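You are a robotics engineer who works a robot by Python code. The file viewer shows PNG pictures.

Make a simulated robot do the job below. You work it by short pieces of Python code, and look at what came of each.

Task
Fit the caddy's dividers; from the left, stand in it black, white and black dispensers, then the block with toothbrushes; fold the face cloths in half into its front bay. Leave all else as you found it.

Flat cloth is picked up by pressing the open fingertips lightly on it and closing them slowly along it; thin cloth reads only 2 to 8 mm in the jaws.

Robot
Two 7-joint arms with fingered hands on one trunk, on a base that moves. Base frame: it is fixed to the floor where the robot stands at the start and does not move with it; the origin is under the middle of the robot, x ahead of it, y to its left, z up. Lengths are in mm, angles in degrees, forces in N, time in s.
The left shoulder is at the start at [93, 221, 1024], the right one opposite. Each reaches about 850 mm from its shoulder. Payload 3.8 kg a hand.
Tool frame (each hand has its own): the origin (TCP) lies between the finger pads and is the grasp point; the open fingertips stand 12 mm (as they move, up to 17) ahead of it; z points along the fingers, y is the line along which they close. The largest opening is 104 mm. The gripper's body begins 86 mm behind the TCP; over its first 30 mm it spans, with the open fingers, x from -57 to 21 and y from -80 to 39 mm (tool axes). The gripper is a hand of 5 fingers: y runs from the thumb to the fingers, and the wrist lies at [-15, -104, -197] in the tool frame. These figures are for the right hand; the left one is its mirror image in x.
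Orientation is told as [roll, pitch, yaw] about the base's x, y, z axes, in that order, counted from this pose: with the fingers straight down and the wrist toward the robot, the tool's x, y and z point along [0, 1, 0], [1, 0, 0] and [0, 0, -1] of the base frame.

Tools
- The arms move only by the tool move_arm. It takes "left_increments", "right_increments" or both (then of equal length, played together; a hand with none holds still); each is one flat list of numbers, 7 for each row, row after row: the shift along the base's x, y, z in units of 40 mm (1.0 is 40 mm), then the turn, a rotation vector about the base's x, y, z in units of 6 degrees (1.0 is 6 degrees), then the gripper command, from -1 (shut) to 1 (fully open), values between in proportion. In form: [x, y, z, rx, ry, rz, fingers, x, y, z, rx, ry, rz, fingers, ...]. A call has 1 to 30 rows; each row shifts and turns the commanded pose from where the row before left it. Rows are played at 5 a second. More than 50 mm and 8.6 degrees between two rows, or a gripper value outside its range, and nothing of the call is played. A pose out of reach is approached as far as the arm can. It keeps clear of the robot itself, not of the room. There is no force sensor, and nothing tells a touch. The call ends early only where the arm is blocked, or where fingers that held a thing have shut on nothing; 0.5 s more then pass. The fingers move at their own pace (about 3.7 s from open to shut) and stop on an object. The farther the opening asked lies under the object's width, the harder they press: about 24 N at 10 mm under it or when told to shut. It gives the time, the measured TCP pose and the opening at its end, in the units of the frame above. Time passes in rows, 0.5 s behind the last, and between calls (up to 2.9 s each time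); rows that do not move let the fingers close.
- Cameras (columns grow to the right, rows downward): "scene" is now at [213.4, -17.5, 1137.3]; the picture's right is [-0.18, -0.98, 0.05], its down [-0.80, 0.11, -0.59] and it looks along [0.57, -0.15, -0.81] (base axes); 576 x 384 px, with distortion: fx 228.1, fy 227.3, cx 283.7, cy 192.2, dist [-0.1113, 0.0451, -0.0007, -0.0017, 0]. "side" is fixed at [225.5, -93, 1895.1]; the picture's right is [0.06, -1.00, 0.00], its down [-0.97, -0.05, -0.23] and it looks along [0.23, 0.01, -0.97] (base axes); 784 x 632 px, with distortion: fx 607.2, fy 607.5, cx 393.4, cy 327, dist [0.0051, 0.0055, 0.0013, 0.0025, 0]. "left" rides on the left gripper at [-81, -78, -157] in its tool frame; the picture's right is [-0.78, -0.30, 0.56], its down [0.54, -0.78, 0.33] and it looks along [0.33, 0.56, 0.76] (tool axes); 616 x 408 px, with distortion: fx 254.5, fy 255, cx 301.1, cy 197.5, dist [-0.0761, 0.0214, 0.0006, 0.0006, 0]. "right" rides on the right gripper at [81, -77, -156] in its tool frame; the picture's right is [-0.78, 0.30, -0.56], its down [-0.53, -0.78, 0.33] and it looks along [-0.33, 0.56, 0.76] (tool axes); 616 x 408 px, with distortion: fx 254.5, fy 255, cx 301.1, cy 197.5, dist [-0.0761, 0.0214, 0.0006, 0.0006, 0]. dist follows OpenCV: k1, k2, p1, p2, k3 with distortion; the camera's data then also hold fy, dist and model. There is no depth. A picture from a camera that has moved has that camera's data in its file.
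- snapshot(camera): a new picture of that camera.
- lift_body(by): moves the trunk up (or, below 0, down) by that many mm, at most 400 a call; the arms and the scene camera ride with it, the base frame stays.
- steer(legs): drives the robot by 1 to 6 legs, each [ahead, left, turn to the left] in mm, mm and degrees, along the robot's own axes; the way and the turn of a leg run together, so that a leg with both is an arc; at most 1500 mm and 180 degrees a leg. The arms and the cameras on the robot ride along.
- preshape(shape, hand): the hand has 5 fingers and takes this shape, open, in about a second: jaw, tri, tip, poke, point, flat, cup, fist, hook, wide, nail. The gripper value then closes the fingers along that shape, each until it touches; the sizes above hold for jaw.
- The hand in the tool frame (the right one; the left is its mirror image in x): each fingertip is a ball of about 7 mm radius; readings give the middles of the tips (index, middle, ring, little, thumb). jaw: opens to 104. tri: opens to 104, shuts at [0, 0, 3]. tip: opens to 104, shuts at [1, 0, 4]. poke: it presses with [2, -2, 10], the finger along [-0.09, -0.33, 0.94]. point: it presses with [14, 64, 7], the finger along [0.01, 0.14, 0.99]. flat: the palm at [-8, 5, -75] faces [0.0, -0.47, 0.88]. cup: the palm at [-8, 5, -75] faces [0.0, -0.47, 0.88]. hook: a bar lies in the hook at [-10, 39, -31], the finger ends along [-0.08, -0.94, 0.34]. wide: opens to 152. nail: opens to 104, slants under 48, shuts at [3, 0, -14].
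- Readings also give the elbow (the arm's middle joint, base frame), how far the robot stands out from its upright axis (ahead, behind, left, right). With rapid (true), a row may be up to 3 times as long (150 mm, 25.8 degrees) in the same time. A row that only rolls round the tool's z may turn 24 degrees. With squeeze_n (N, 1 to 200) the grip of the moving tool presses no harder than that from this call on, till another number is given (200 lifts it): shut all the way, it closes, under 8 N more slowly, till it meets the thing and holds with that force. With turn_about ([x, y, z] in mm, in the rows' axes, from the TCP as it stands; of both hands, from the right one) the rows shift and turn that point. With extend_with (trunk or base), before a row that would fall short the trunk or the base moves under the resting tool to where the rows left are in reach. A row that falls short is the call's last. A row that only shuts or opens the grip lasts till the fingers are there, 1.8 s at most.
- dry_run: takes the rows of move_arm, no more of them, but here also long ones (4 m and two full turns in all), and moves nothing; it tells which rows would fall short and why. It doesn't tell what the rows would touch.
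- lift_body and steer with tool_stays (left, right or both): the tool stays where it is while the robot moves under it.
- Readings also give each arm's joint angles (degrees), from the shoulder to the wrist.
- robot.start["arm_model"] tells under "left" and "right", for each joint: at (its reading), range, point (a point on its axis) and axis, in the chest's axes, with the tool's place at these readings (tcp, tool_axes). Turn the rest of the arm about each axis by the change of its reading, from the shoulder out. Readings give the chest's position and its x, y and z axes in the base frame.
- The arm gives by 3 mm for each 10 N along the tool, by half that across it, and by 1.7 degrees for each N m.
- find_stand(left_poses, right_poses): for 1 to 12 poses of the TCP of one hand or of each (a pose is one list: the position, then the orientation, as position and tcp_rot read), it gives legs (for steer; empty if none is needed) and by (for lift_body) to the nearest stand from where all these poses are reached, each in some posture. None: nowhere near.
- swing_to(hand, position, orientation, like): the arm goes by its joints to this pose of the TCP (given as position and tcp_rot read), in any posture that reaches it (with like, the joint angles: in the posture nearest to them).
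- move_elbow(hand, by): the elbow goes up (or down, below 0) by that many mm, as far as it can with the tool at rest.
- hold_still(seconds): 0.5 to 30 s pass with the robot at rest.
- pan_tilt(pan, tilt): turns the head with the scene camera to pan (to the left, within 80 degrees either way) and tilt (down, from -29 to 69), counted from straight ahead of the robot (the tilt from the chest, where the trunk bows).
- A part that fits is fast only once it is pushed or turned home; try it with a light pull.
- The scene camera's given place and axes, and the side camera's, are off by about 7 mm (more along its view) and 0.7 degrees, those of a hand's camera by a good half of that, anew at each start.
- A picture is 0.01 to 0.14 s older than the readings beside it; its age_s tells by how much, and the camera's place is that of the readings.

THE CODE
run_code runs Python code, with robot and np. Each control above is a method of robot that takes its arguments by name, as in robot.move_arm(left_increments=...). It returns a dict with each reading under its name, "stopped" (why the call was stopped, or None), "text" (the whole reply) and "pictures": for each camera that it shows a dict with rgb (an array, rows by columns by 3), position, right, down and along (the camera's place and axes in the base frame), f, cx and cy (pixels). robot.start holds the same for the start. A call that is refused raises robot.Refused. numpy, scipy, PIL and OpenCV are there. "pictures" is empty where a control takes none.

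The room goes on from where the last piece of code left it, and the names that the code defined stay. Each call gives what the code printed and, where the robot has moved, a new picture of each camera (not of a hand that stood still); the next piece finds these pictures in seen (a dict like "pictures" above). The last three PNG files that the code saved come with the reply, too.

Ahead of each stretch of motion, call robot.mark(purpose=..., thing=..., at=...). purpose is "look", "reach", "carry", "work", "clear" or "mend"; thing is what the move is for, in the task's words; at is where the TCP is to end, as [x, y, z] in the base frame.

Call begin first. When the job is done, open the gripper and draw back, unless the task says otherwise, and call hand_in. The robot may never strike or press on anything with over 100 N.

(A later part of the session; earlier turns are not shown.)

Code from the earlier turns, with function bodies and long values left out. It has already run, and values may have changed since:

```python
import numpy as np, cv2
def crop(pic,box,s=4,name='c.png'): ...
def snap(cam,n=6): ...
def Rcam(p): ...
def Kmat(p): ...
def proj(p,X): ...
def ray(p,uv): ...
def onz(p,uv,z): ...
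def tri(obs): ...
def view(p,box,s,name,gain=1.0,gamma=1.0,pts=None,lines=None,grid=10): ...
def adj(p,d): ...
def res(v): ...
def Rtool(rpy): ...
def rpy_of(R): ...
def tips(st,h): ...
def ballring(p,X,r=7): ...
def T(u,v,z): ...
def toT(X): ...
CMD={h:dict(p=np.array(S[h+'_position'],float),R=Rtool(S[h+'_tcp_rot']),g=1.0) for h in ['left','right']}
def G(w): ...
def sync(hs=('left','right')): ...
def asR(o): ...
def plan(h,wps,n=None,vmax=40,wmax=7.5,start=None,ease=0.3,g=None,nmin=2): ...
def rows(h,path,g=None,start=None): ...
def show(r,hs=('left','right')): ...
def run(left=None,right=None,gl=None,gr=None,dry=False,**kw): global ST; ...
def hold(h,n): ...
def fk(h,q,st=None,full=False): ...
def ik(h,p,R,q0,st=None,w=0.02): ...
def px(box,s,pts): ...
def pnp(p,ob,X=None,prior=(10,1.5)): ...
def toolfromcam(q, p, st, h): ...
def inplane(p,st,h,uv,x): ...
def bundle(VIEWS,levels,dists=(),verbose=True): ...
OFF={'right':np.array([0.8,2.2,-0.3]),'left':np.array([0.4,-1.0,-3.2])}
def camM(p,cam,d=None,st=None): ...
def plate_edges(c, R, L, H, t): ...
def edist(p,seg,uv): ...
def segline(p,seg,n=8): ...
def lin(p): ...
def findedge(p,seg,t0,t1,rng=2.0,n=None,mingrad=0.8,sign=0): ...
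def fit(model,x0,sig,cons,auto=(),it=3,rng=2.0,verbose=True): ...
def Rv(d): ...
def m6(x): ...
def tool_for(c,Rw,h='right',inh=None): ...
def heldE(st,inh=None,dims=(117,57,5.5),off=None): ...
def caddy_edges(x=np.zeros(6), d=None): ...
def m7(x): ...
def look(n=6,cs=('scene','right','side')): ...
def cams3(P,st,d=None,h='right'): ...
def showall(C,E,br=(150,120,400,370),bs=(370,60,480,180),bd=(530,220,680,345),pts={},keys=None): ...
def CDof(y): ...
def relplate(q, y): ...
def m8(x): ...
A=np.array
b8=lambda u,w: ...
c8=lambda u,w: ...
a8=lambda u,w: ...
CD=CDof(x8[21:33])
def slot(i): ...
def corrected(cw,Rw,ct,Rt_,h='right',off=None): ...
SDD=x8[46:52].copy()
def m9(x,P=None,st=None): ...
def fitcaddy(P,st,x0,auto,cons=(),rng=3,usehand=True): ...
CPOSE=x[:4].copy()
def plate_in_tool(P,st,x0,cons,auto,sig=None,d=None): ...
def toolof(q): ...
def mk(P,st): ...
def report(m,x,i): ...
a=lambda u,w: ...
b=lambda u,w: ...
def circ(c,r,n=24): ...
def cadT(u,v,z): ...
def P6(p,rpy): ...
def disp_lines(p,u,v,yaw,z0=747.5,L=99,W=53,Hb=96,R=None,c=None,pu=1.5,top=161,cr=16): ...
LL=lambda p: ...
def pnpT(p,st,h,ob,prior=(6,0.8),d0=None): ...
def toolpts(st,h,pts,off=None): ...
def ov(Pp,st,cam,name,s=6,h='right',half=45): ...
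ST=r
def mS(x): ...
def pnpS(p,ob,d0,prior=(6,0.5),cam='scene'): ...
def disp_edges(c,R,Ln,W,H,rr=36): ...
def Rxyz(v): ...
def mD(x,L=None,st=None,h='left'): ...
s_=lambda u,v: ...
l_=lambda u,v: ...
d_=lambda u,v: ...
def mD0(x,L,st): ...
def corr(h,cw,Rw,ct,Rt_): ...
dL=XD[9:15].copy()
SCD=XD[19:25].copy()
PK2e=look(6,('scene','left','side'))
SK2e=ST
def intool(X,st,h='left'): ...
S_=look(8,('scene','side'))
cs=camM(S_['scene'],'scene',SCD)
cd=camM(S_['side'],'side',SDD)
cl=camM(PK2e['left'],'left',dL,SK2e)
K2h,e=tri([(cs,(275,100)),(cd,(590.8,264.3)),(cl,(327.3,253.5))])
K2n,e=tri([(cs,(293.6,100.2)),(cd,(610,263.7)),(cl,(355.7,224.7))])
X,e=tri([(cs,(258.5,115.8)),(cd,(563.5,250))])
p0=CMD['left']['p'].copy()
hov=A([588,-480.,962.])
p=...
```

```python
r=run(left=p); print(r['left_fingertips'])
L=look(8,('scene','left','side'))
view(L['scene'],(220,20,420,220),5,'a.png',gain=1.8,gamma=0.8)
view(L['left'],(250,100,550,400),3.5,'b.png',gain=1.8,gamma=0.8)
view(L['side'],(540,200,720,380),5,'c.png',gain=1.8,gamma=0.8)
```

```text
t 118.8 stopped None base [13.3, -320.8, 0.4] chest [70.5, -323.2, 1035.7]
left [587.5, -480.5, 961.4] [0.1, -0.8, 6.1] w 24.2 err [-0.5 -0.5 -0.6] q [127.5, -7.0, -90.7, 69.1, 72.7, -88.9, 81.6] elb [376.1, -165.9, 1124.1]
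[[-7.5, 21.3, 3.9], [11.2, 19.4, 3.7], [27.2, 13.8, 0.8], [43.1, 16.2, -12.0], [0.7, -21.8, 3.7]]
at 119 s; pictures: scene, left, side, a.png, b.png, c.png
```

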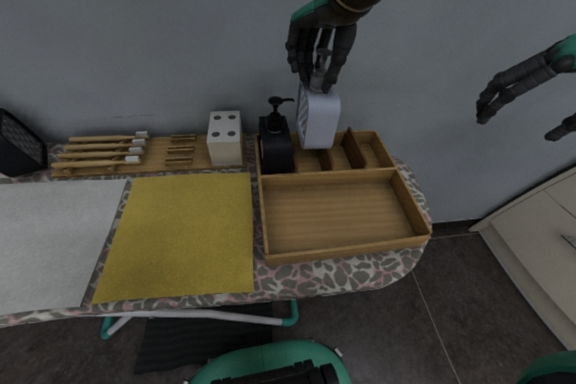

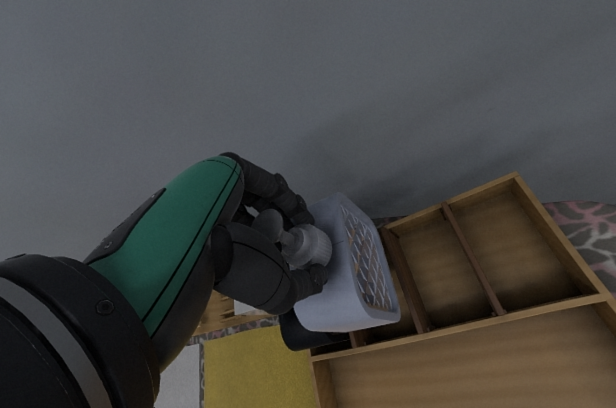

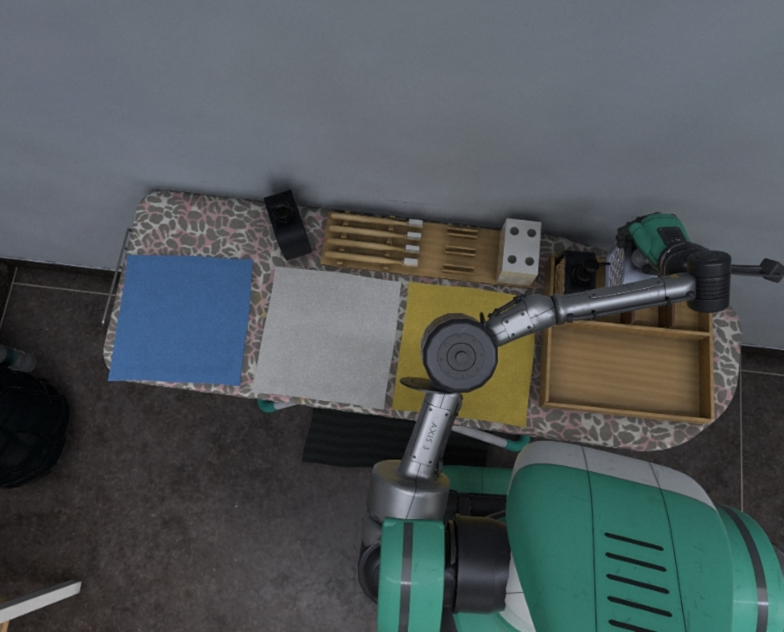

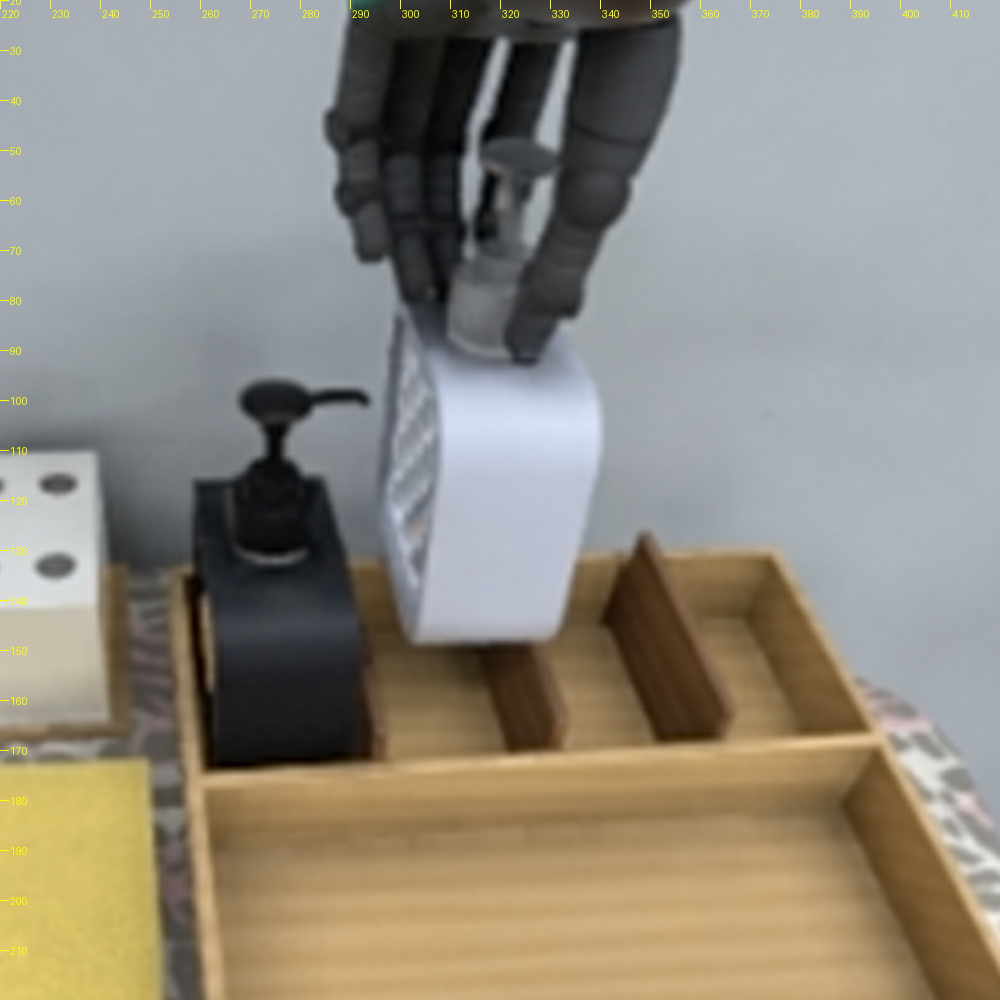

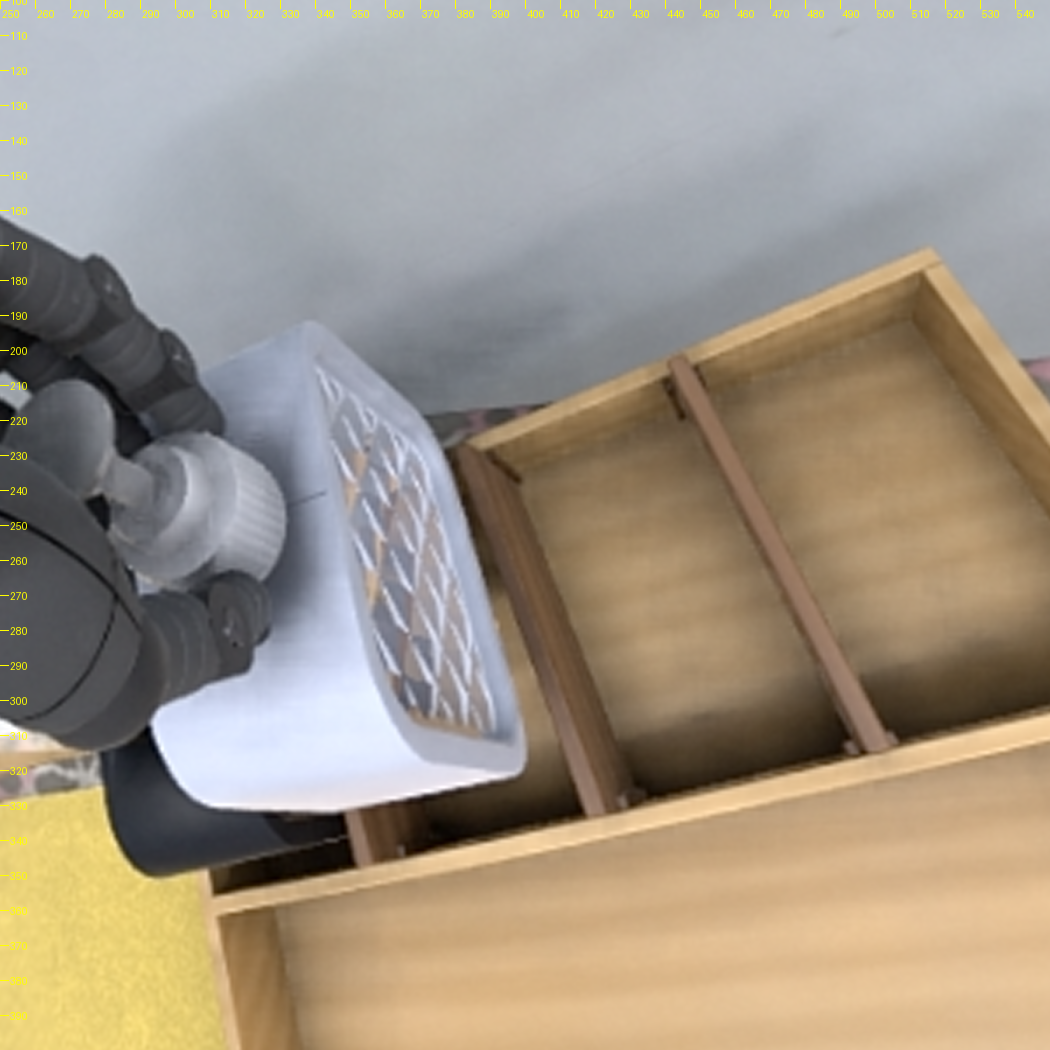

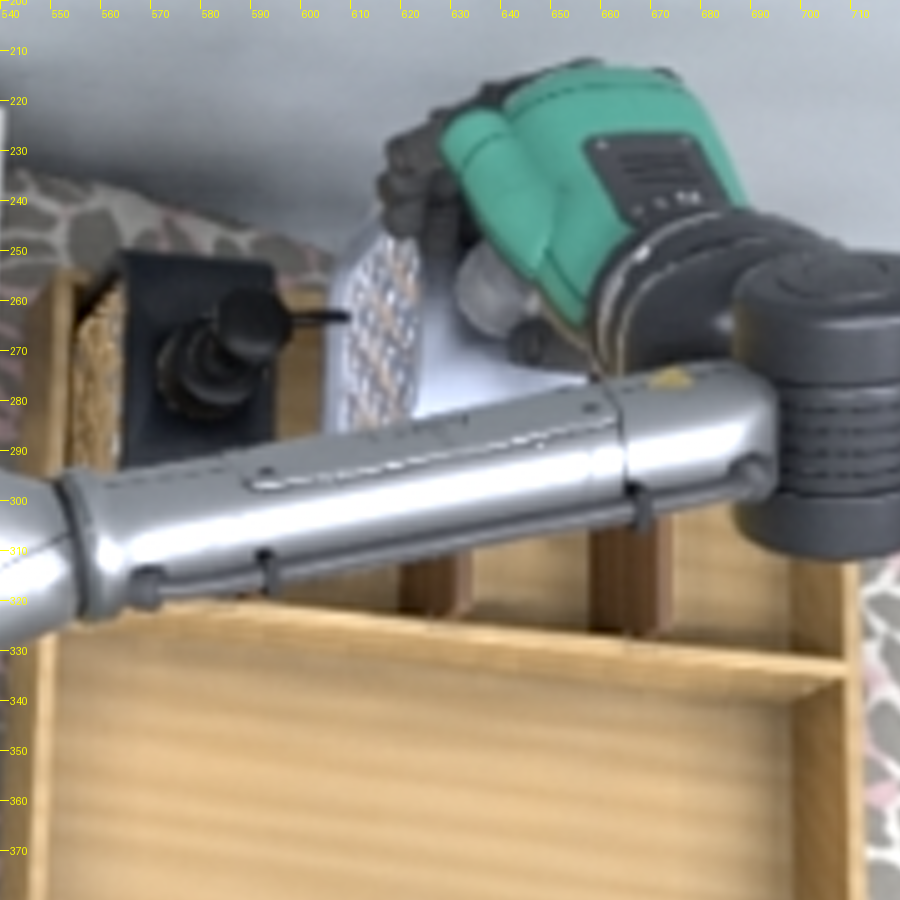

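```python
PWd=L; SWd=ST
def disp_edges2(c,R,Ln,W,H,C,rc=8,rr=38):
    E=disp_edges(c,R,Ln,W,H,rr); P=lambda a,b,z: A(c)+R@A([a,b,z],float)
    for k,cam in C.items():
        for nm,(a,z),out in (('fb',(-Ln/2+rc,rc),A([-1,0,-1.])),('bt',(Ln/2-rc,H-rc),A([1,0,1.]))):
            o=R.T@(cam['position']-P(a,0,z)); o[1]=0; D=np.linalg.norm(o); o/=D
            n=A([o[2],0,-o[0]]); n=n if n@out>0 else -n
            n=n*np.sqrt(1-(rc/D)**2)+o*rc/D
            E[nm+'_'+k]=(P(a+rc*n[0],W/2,z+rc*n[2]),P(a+rc*n[0],-W/2,z+rc*n[2]))
    return E
def mD2(x,L,st,h='left',rc=8):
    C=dict(r=camM(L[h],h,x[9:15],st),s=camM(L['scene'],'scene',x[19:25]),d=camM(L['side'],'side',SDD))
    E=caddy_edges(x[15:19],CD); E.update(disp_edges2(x[:3],Rxyz(x[3:6]),*x[6:9],C,rc)); return E,C
s_=lambda u,v:(220+u/5,20+v/5); l_=lambda u,v:(250+u/3.5,100+v/3.5); d_=lambda u,v:(540+u/5,200+v/5)
cons=[('s',('fb_s',0),s_(412,644)),('s',('fb_s',1),s_(553,641)),('s','fr',[s_(585,520),s_(567,600)]),('s','fl',[s_(437,490),s_(422,590)]),('s','bl',[s_(393,350),s_(384,440)]),
 ('r',('bt_r',1),l_(308,321)),('r',('fb_r',1),l_(518,776)),('r','fb_r',[l_(380,805),l_(450,790)]),('r','rb',[l_(470,540),l_(510,690)]),('d','lb',[d_(324,360),d_(323,420)]),
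 ('r',('back_in',1),l_(925,269)),('r',('mid_f',0),l_(217,914)),('r',('back_fl',1),l_(912,320))]
autoD=[('r','back_in',0.55,0.7),('r','back_in',0.82,0.97),('r','back_out',0.55,0.7),('r','back_out',0.82,0.97),('r','mid_b',0.05,0.2),('r','mid_b',0.55,0.7),('r','mid_f',0.05,0.95),('r','right_out',0.03,0.4),('r','right_in',0.03,0.4),('r','left_out',0.45,0.6),('r','left_in',0.48,0.6),
 ('s','left_out',0.1,0.9),('s','back_out',0.82,0.97),('s','right_out',0.05,0.4),('s','mid_f',0.05,0.95),
 ('d','left_out',0.5,0.95),('d','left_in',0.5,0.95),('d','mid_b',0.55,0.68),('d','right_out',0.4,0.9),
 ('r','fb_r',0.1,0.9),('r','rb',0.15,0.9),('r','br',0.2,0.8),('r','bt_r',0.5,0.95),('r','fl',0.3,0.9),('s','fb_s',0.1,0.9),('s','fr',0.2,0.9),('s','bl',0.2,0.8),('s','lb',0.15,0.9),('d','lb',0.5,0.95)]
x0=np.r_[579,-486,829,0,0,-2.45,100,57,100,dL,CPOSE,SCD]
sig=[10,10,2,2,2,3,4,4,4]+[4,4,3,.6,.6,.6]+[.5,.5,.01,.2]+[1,1,1,.1,.1,.1]
x,sd,pts=fit(lambda x:mD2(x,L,ST),x0,sig,cons,autoD,it=4,rng=2)
print(np.round(x,2).tolist()); print(np.round(sd,2).tolist())
E,C=mD2(x,L,ST); XW=x.copy()
view(C['s'],(250,50,410,210),6,'a.png',gain=1.8,gamma=0.8,lines=[segline(C['s'],e) for k,e in E.items() if 'rib' not in k and k[-2:] not in('_r','_d') and k not in('fb','bt')],pts=pts['s'])
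view(C['r'],(250,100,550,400),3.5,'b.png',gain=1.8,gamma=0.8,lines=[segline(C['r'],e) for k,e in E.items() if k[-2:] not in('_s','_d') and k not in('fb','bt')],pts=pts['r'])
```

```text
r/back_in n9 0.00±0.05; r/back_in n11 -0.10±0.07; r/back_out n9 0.00±0.06; r/back_out n11 0.09±0.05; r/mid_b n7 0.00±0.08; r/mid_b n11 0.09±0.03; r/mid_f n66 -0.03±0.07; r/right_out n31 0.08±0.10; r/right_in n30 -0.07±0.06; r/left_out n9 -0.32±0.26; r/left_in n8 0.11±0.09; s/left_out n23 0.11±0.15; s/back_out n4 0.35±0.19; s/right_out n8 -0.00±0.05; s/mid_f n18 -0.25±0.30; d/left_out n17 0.02±0.30; d/left_in n16 0.12±0.11; d/mid_b n5 -0.01±0.10; d/right_out n13 -0.19±0.24; r/fb_r n11 -0.10±0.14; r/rb n12 0.04±0.27; r/br n5 -0.13±0.10; r/bt_r n6 -0.12±0.62; r/fl n4 -0.06±0.12; s/fb_s n5 0.00±0.14; s/fr n4 -0.06±0.10; s/bl n3 -0.16±0.11; s/lb n3 0.14±0.25; d/lb n3 -0.09±0.32
[583.41, -485.99, 836.22, -0.13, 4.02, -4.93, 103.34, 56.57, 94.08, 7.39, -5.74, -10.51, -0.17, 0.58, -0.66, -5.51, -2.08, -0.0, 1.09, -4.63, -2.24, 2.99, -0.32, -0.3, 0.04]
[0.67, 0.39, 0.73, 0.45, 0.51, 0.37, 0.95, 0.53, 1.46, 0.84, 0.81, 0.33, 0.21, 0.27, 0.13, 0.29, 0.29, 0.01, 0.11, 0.8, 0.63, 0.75, 0.08, 0.08, 0.08]
at 119 s; pictures: a.png, b.png
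```

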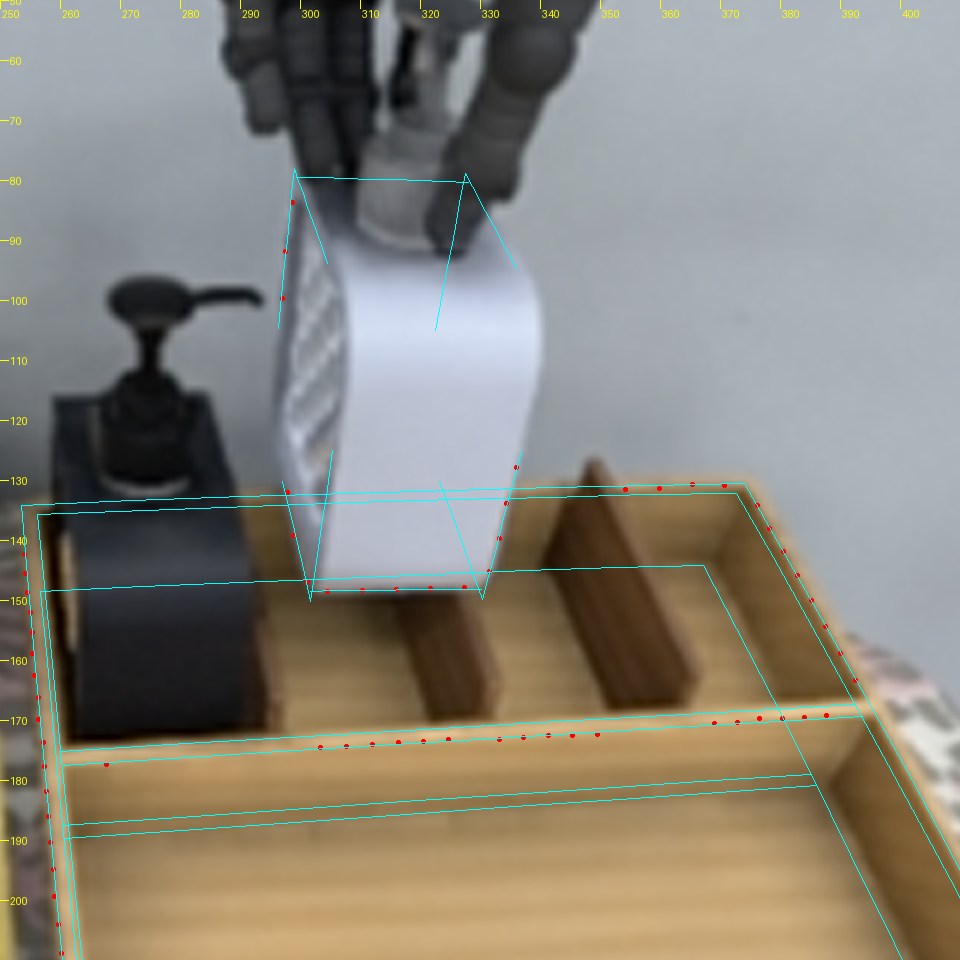

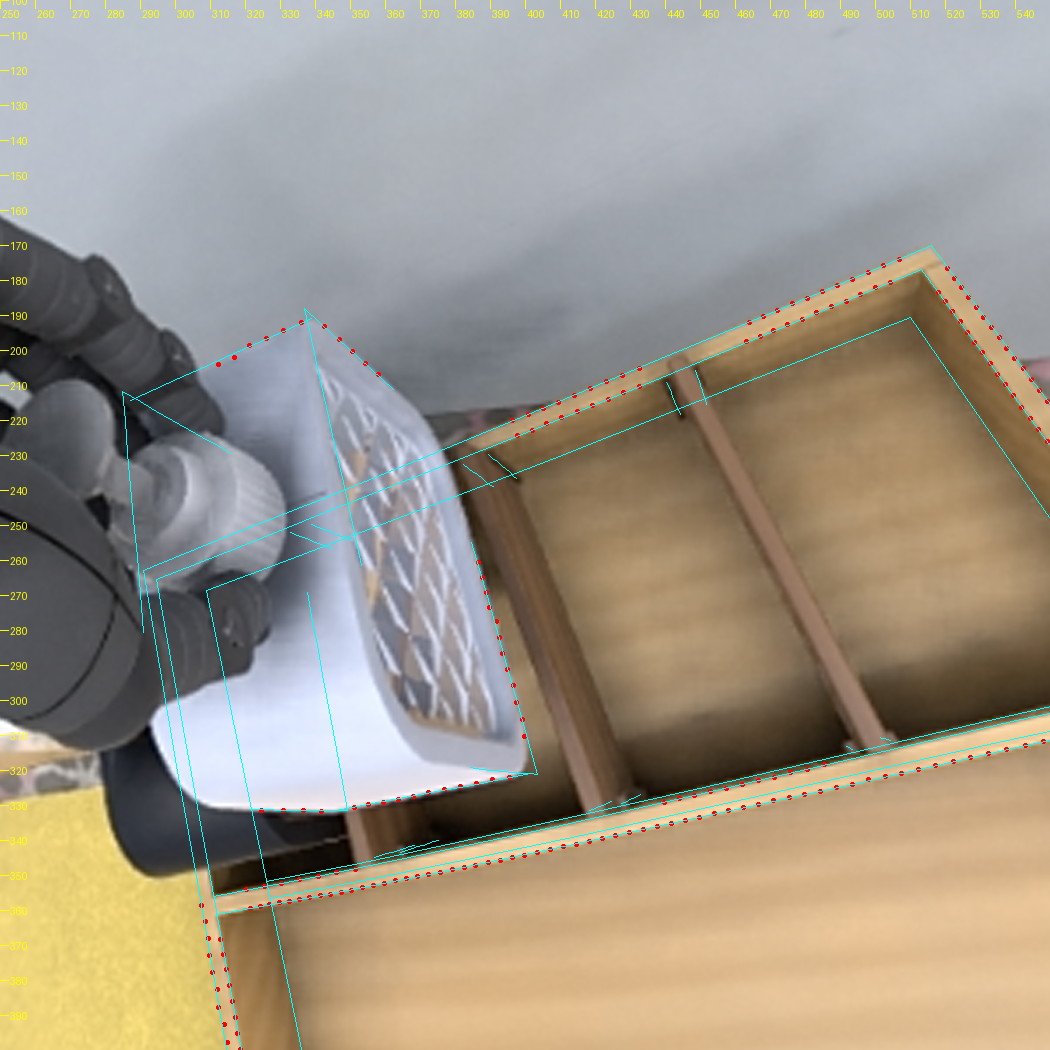

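```python
dL=XW[9:15].copy(); OFF['left']=A(dL[:3]); SCD=XW[19:25].copy()
tp=tips(ST,'left')+OFF['left']
view(C['s'],(275,20,345,100),12,'a.png',gain=2.5,gamma=0.7,lines=[ballring(C['s'],t) for t in tp],grid=5)
view(C['d'],(600,205,670,285),12,'b.png',gain=2.5,gamma=0.7,lines=[ballring(C['d'],t) for t in tp],grid=5)
```

```text
at 119 s; pictures: a.png, b.png
```

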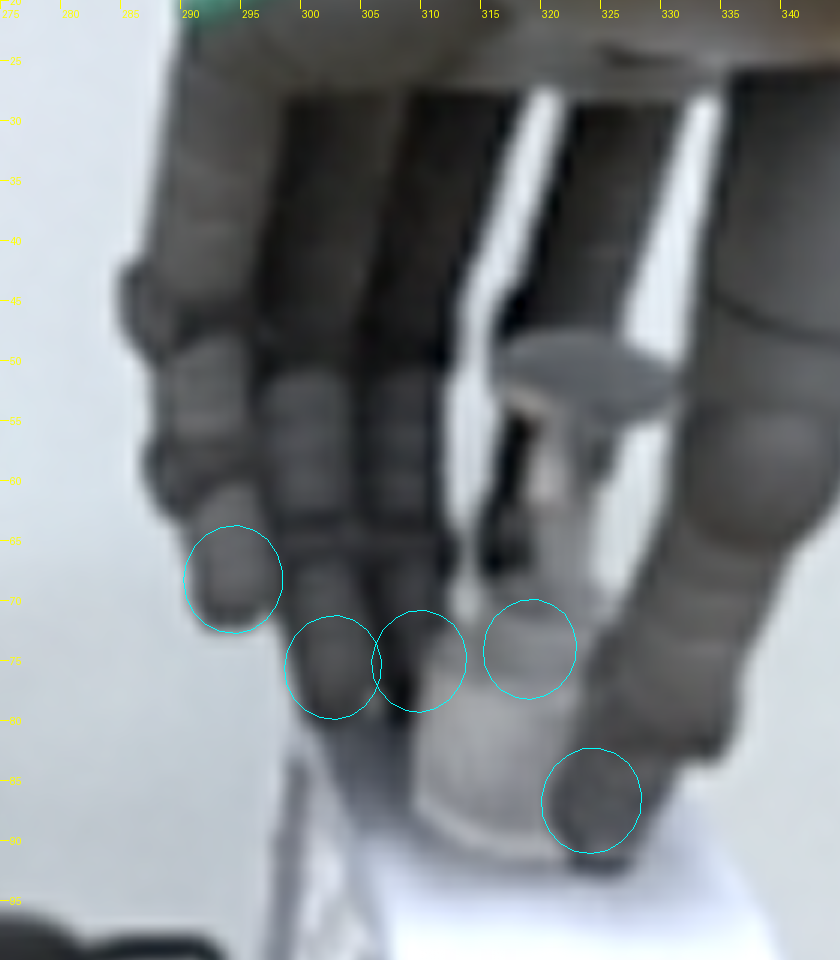

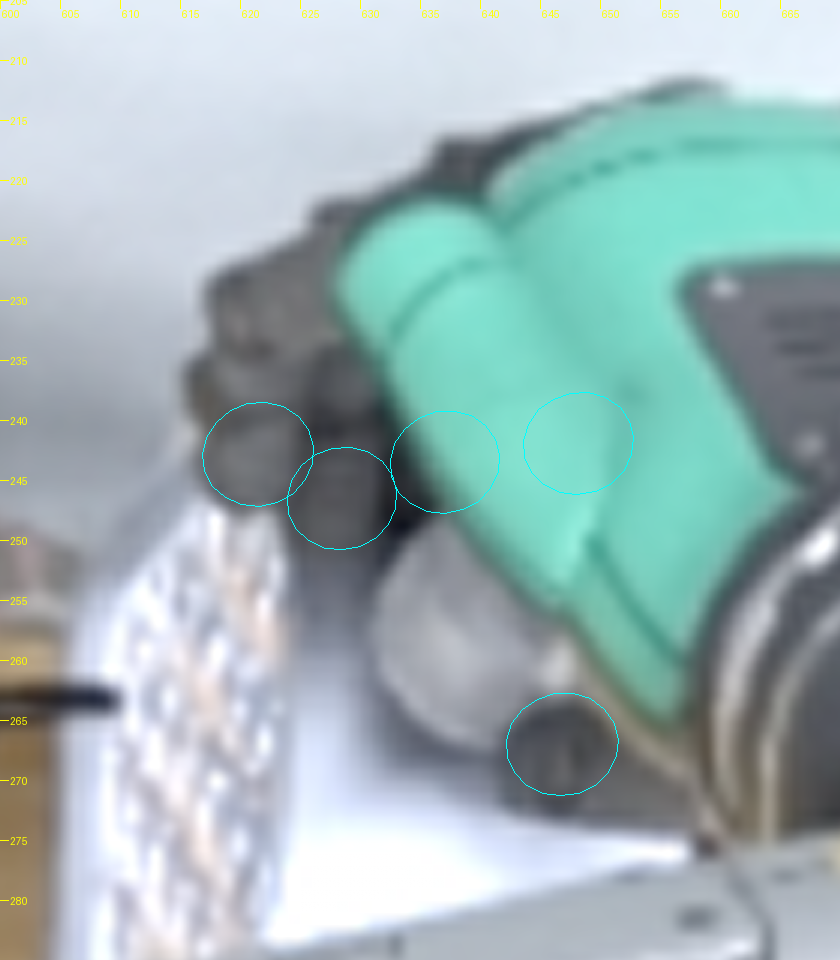

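```python
Rt=Rtool(ST['left_tcp_rot']); pt=A(ST['left_position'])+OFF['left']
dip=Rt.T@(tri([(C['s'],(291.7,58.5)),(C['d'],(620,238.5))])[0]-pt); pip=Rt.T@(tri([(C['s'],(290.7,45)),(C['d'],(622,231))])[0]-pt)
print('dip',dip,'pip',pip)
ft=A(ST['left_fingertips'])
chain=lambda pts: np.concatenate([np.linspace(pts[i],pts[i+1],8) for i in range(len(pts)-1)])
FING=np.concatenate([chain([ft[3],dip,pip,A([46,22,-75])]),chain([ft[2],A([28,27,-11]),A([29,38,-36]),A([28,25,-80])])])
NOZ=np.linspace(K2n+[0,0,1],K2h-[0,0,1],12)
def clr(p,R):
    F=p+OFF['left']+FING@R.T
    dn=np.linalg.norm(F[:,None]-NOZ[None],axis=2).min()-7.5-3
    dh=np.hypot(np.maximum(np.linalg.norm((F-K2h)[:,:2],axis=1)-13,0),np.maximum(abs(F[:,2]-K2h[2])-4,0)).min()-7.5
    return round(dn,1),round(dh,1)
Rw=Rxyz(XW[3:6]); cw=XW[:3]
# act on the actual pose so that small tracking errors cancel
ca=A([np.cos(np.radians(-2.45)),np.sin(np.radians(-2.45)),0]); cb=A([-ca[1],ca[0],0])
def pose_for(da,db,ztold,pitch,yaw=-2.9):
    p,R=corr('left',cw,Rw,A([576,-480,cw[2]])+da*ca+db*cb,Rxyz([0,pitch,yaw])); p[2]=ztold; return p,R
for z,da,db,pit in ((945,8,-1,4),(935,8,-1,4),(925,8,-1,4),(915,7,-1,4),(905,5,-1,4),(897,5,-1,3),(892,5,-1,2),(888,5,-1,0.5)):
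    p,R=pose_for(da,db,z,pit); print(z,np.round(p,1),np.round(rpy_of(R),1),clr(p,R))
```

```text
dip [ 50.   18.1 -27.6] pip [ 52.4  23.5 -46.4]
945 [ 588.5 -475.2  945. ] [ 0.1 -0.8  8.1] (np.float64(18.0), np.float64(26.9))
935 [ 588.5 -475.2  935. ] [ 0.1 -0.8  8.1] (np.float64(12.5), np.float64(20.6))
925 [ 588.5 -475.2  925. ] [ 0.1 -0.8  8.1] (np.float64(10.6), np.float64(16.8))
915 [ 587.5 -475.1  915. ] [ 0.1 -0.8  8.1] (np.float64(6.9), np.float64(13.1))
905 [ 585.5 -475.1  905. ] [ 0.1 -0.8  8.1] (np.float64(5.6), np.float64(9.6))
897 [ 583.5 -475.   897. ] [-0.1 -1.8  8.1] (np.float64(4.0), np.float64(7.8))
892 [ 581.5 -474.9  892. ] [-0.3 -2.8  8.1] (np.float64(2.6), np.float64(6.2))
888 [ 578.4 -474.7  888. ] [-0.5 -4.3  8.2] (np.float64(-0.3), np.float64(3.5))
at 119 s; pictures: none, as the robot has not moved
```

```python
w1=pose_for(7,-0.7,953,4); w2=pose_for(7,-0.7,930,4)
p=plan('left',[w1,w2],vmax=11)
print(len(p))
r=run(left=p)
L=look(6,('scene','left','side'))
x0=XW.copy(); x0[:3]=A([576,-480,cw[2]-(961.4-r['left_position'][2])])+7*ca-0.7*cb; x0[3:6]=[0,4,-2.9]
E,C=mD2(x0,L,ST)
view(C['s'],(250,50,410,210),6,'a.png',gain=1.8,gamma=0.8,lines=[segline(C['s'],e) for k,e in E.items() if 'rib' not in k and k[-2:] not in('_r','_d') and k not in('fb','bt')])
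view(C['d'],(560,220,680,340),8,'b.png',gain=2.2,gamma=0.7)
```

```text
5
t 120.3 stopped None base [13.3, -320.8, 0.4] chest [70.5, -323.1, 1035.7]
left [586.6, -475.1, 929.8] [0.1, -0.9, 7.9] w 24.4 err [-0.9 -0.3 -0.2] q [124.8, -5.9, -92.6, 72.5, 70.4, -88.4, 86.0] elb [382.0, -159.9, 1109.9]
at 120 s; pictures: scene, left, side, a.png, b.png
```

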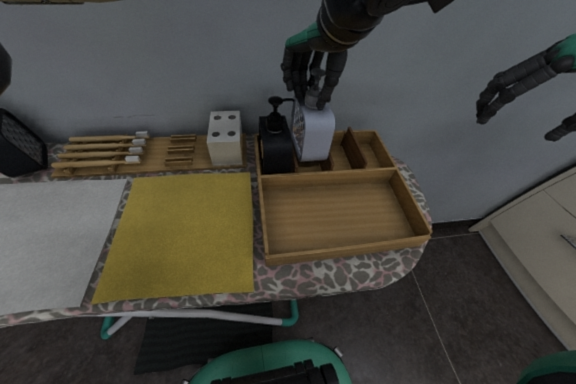

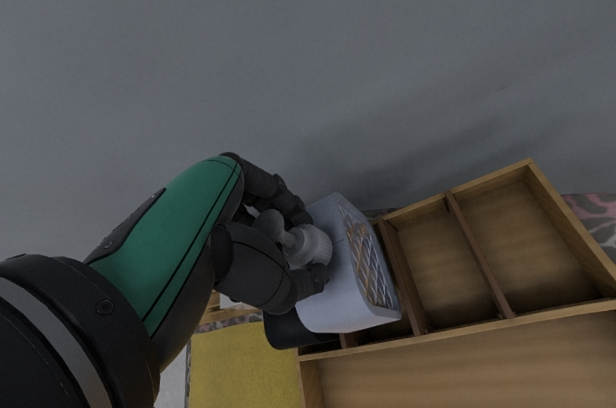

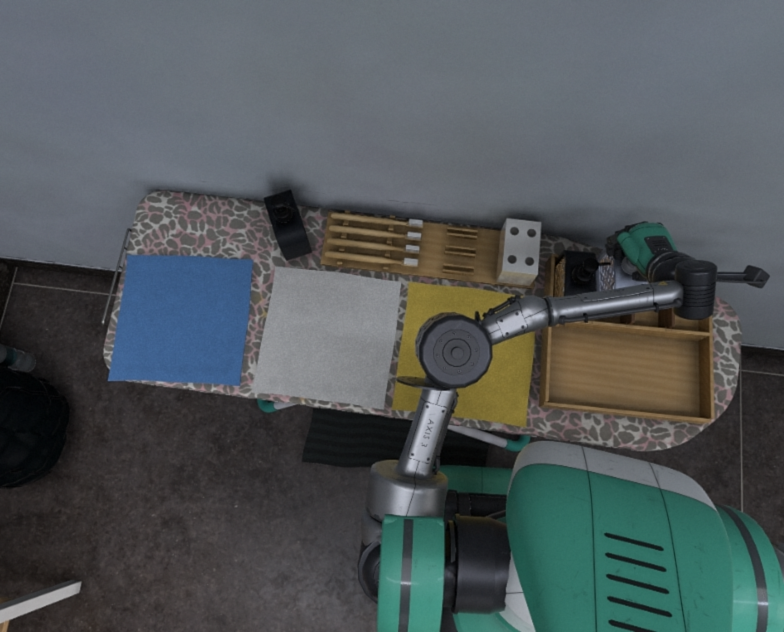

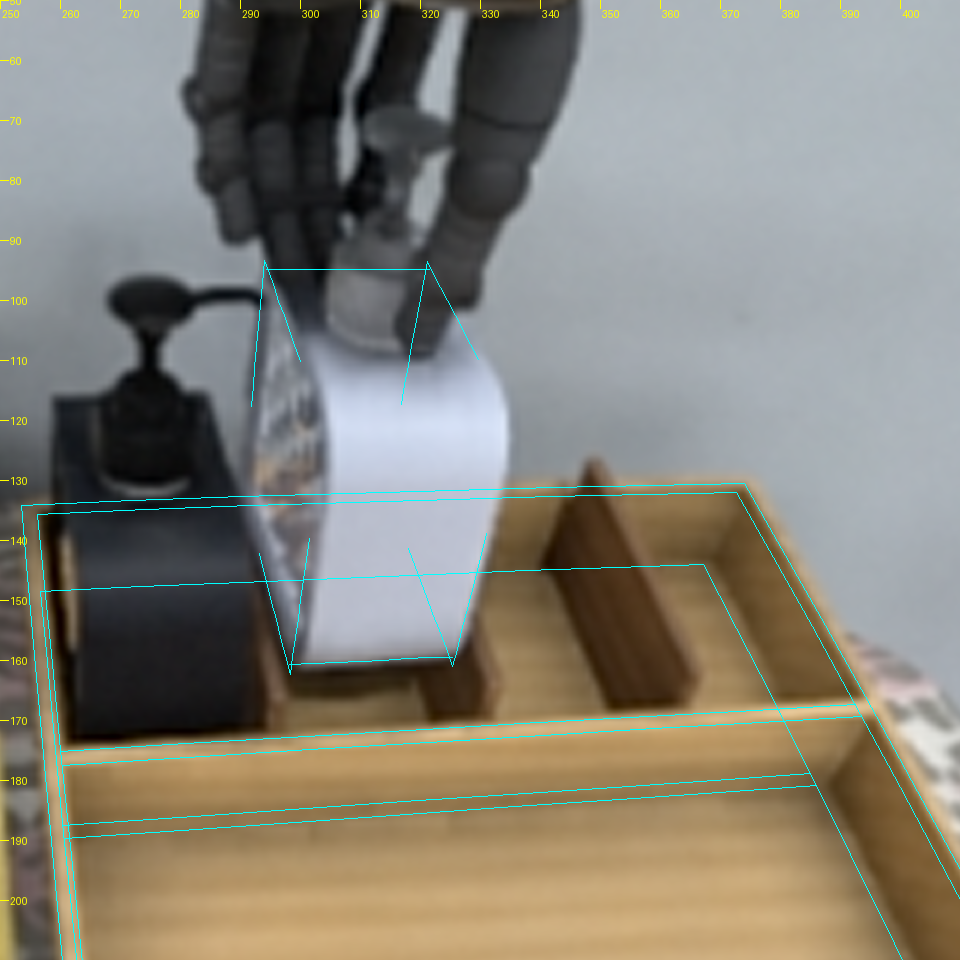

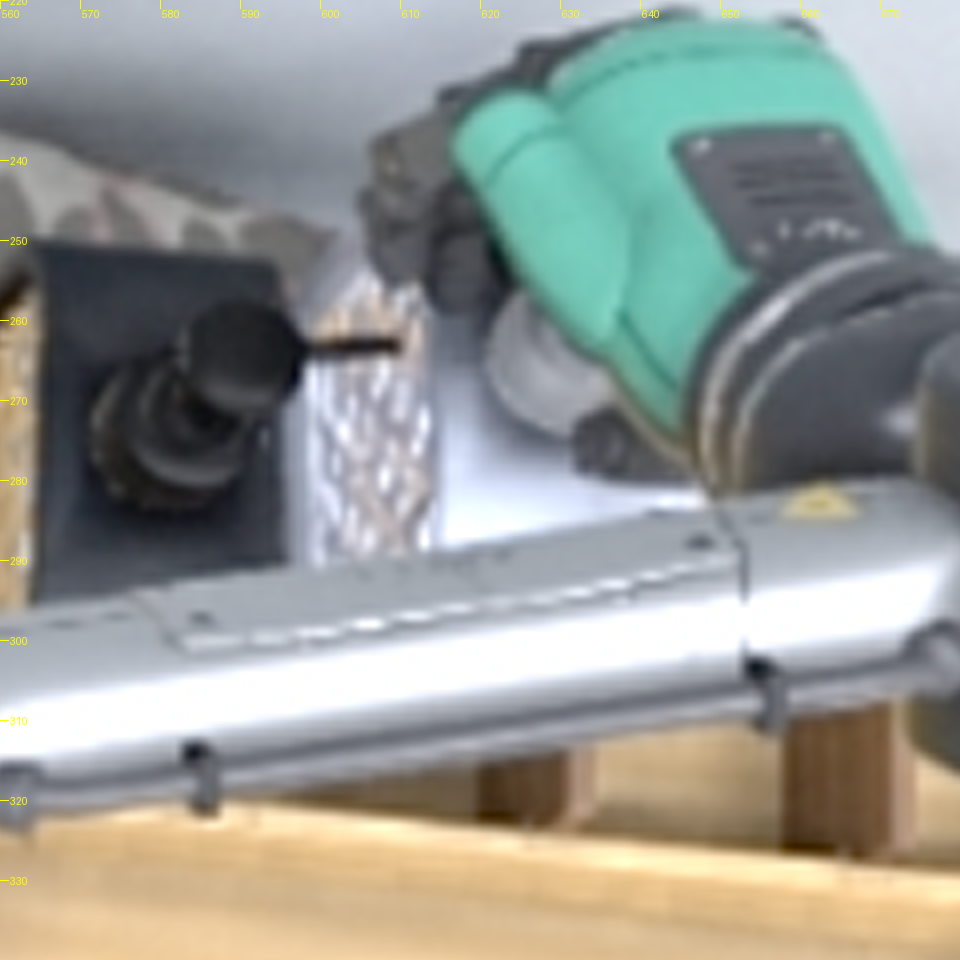

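```python
w1=pose_for(7,-0.7,912,4); w2=pose_for(5.5,-0.7,888,2.7)
print(clr(*w1),clr(*w2))
p=plan('left',[w1,w2],vmax=11)
r=run(left=p)
L=look(6,('scene','left','side'))
view(L['scene'],(250,50,410,210),6,'a.png',gain=1.8,gamma=0.8)
view(L['side'],(560,220,680,340),8,'b.png',gain=2.2,gamma=0.7)
view(L['left'],(250,100,550,400),3.5,'c.png',gain=1.8,gamma=0.8)
```

```text
(np.float64(5.4), np.float64(6.8)) (np.float64(4.9), np.float64(2.5))
t 121.7 stopped None base [13.2, -320.8, 0.4] chest [69.6, -323.5, 1036.0]
left [580.8, -471.2, 890.0] [-0.2, -1.6, 9.9] w 25.4 err [-2.6 -1.7  2. ] q [119.6, -4.8, -93.4, 76.7, 64.6, -89.2, 91.6] elb [389.9, -155.2, 1085.8]
at 122 s; pictures: scene, left, side, a.png, b.png, c.png
```

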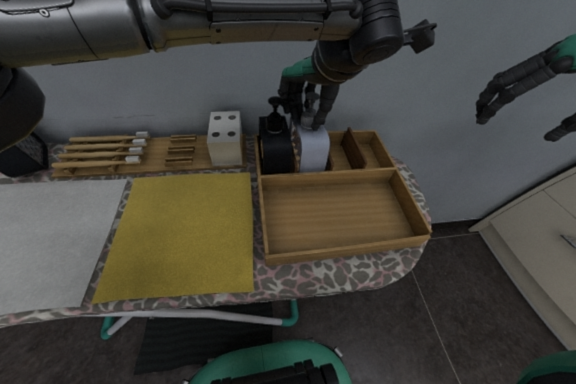

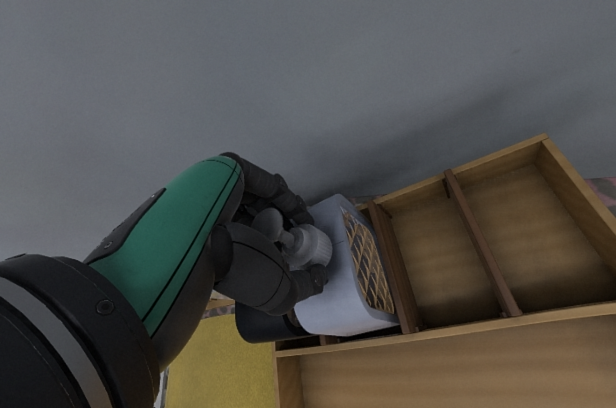

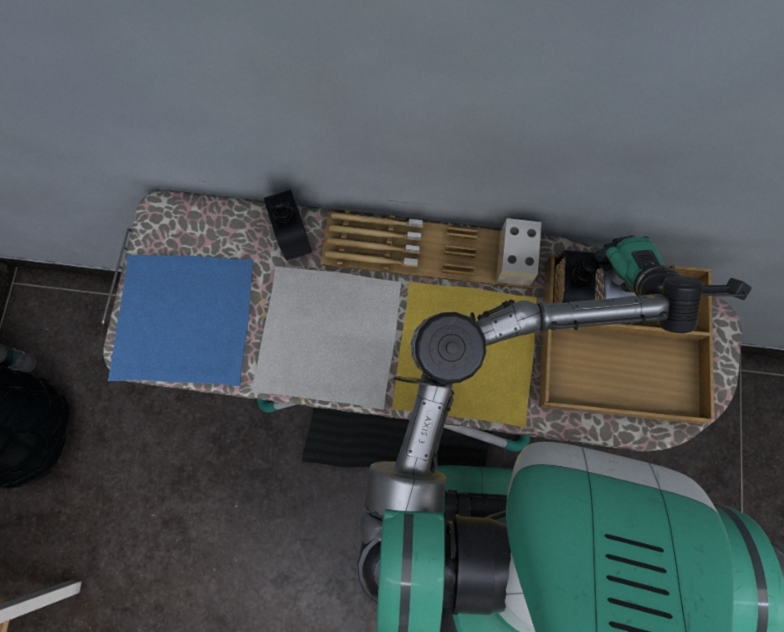

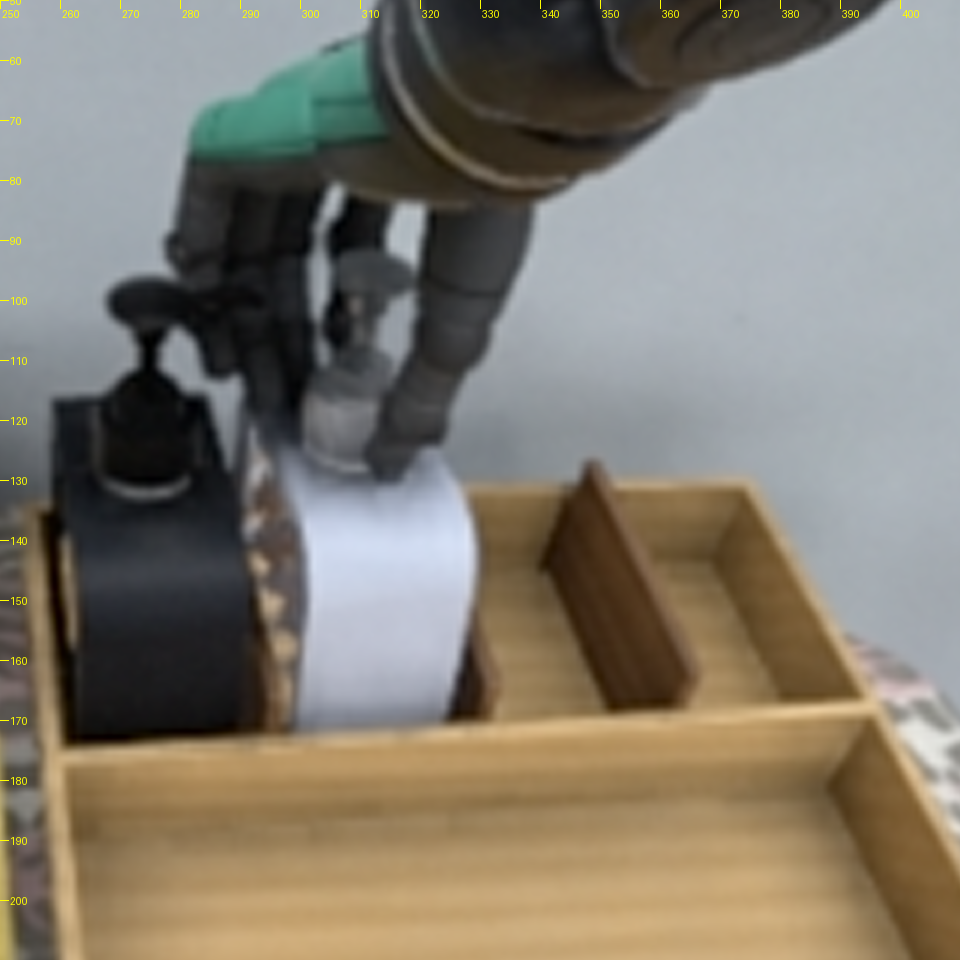

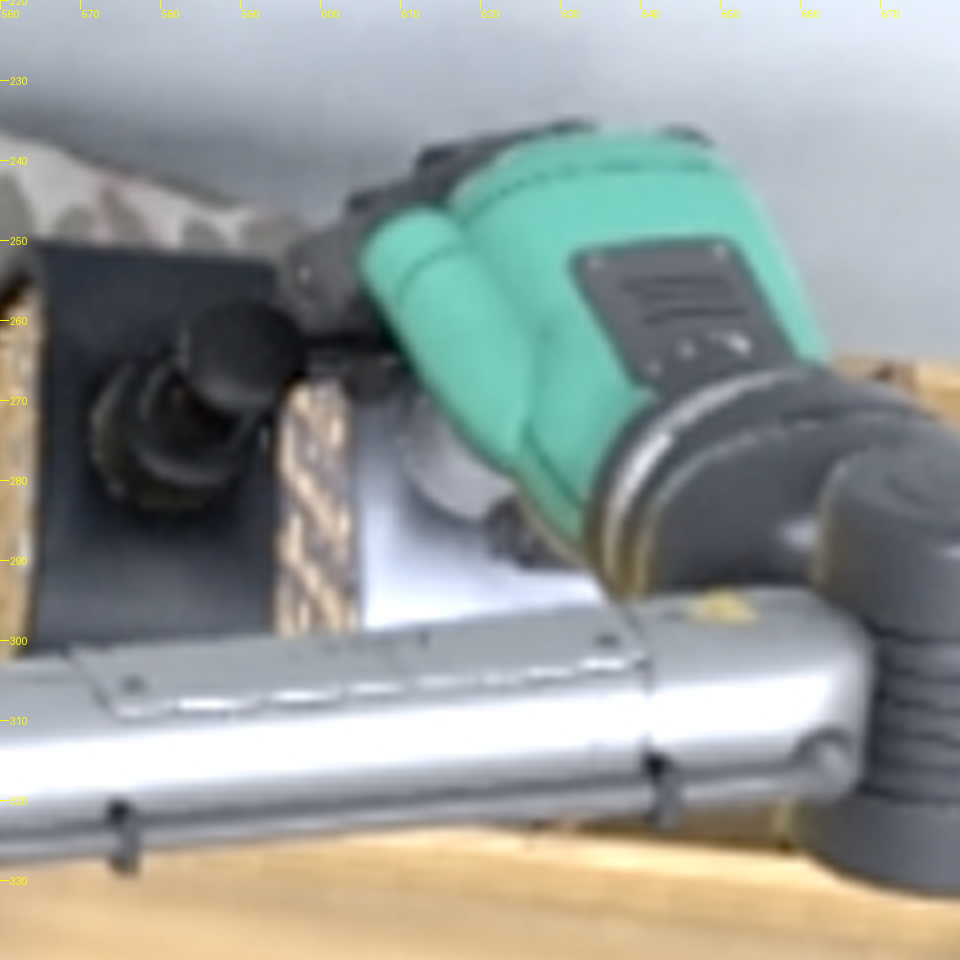

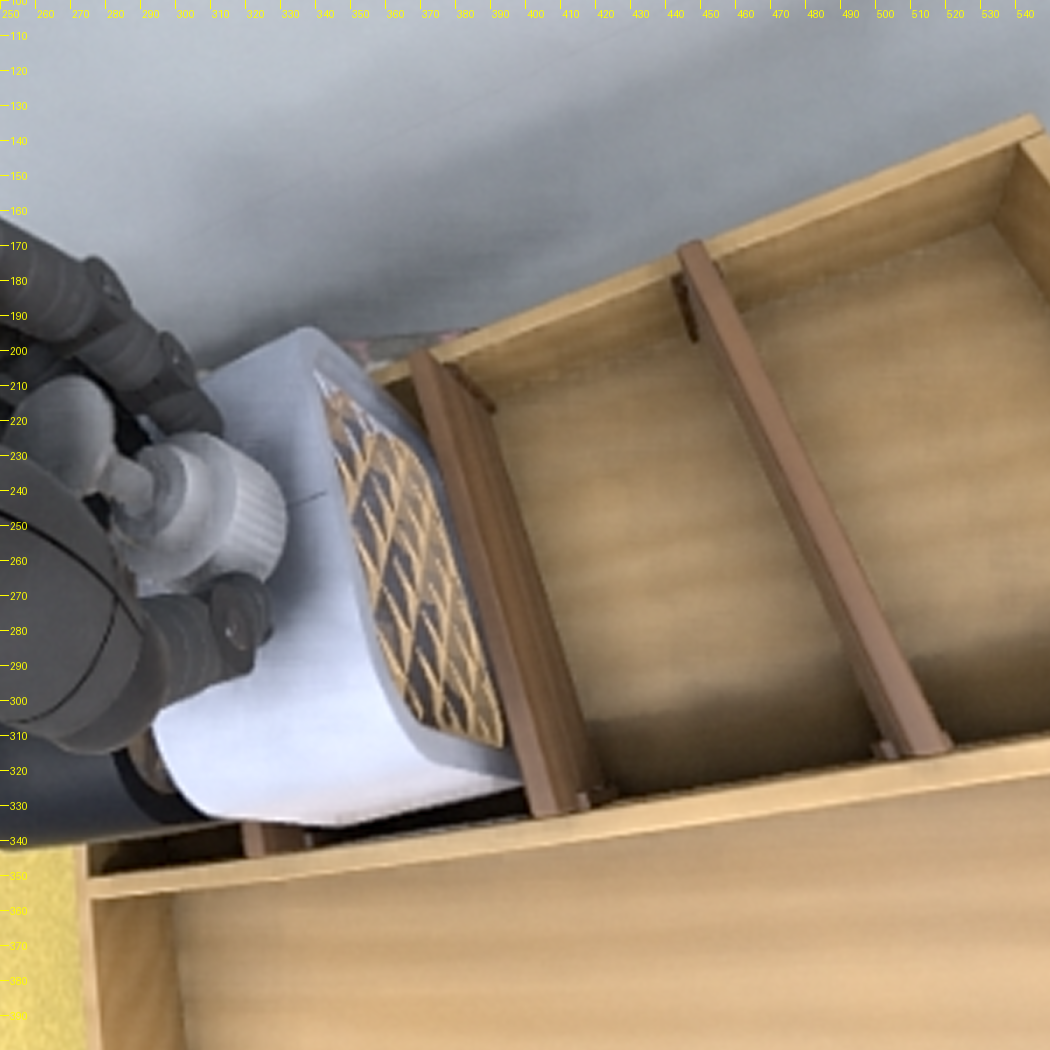

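```python
robot.mark(purpose='clear',thing='white dispenser',at=[575.,-475.,968.])
pa=(A([580.,-474.3,888.8]),Rtool((-0.2,-2.0,8.5)))
g0=CMD['left']['g']
r=run(left=[pa]*3,gl=[g0,G(58),G(58)])
L=look(4,('scene','left','side'))
view(L['scene'],(250,50,410,210),6,'a.png',gain=1.8,gamma=0.8)
view(L['side'],(560,220,680,340),8,'b.png',gain=2.2,gamma=0.7)
view(L['left'],(230,100,530,400),3.5,'c.png',gain=1.8,gamma=0.8)
```

```text
t 123.6 stopped None base [13.2, -320.8, 0.4] chest [70.3, -323.0, 1035.8]
left [579.5, -474.7, 889.2] [-0.3, -2.1, 8.4] w 58.2 err [-0.5 -0.4  0.4] q [119.5, -4.8, -93.4, 77.5, 64.0, -88.4, 91.2] elb [390.1, -154.8, 1084.9]
at 124 s; pictures: scene, left, side, a.png, b.png, c.png
```

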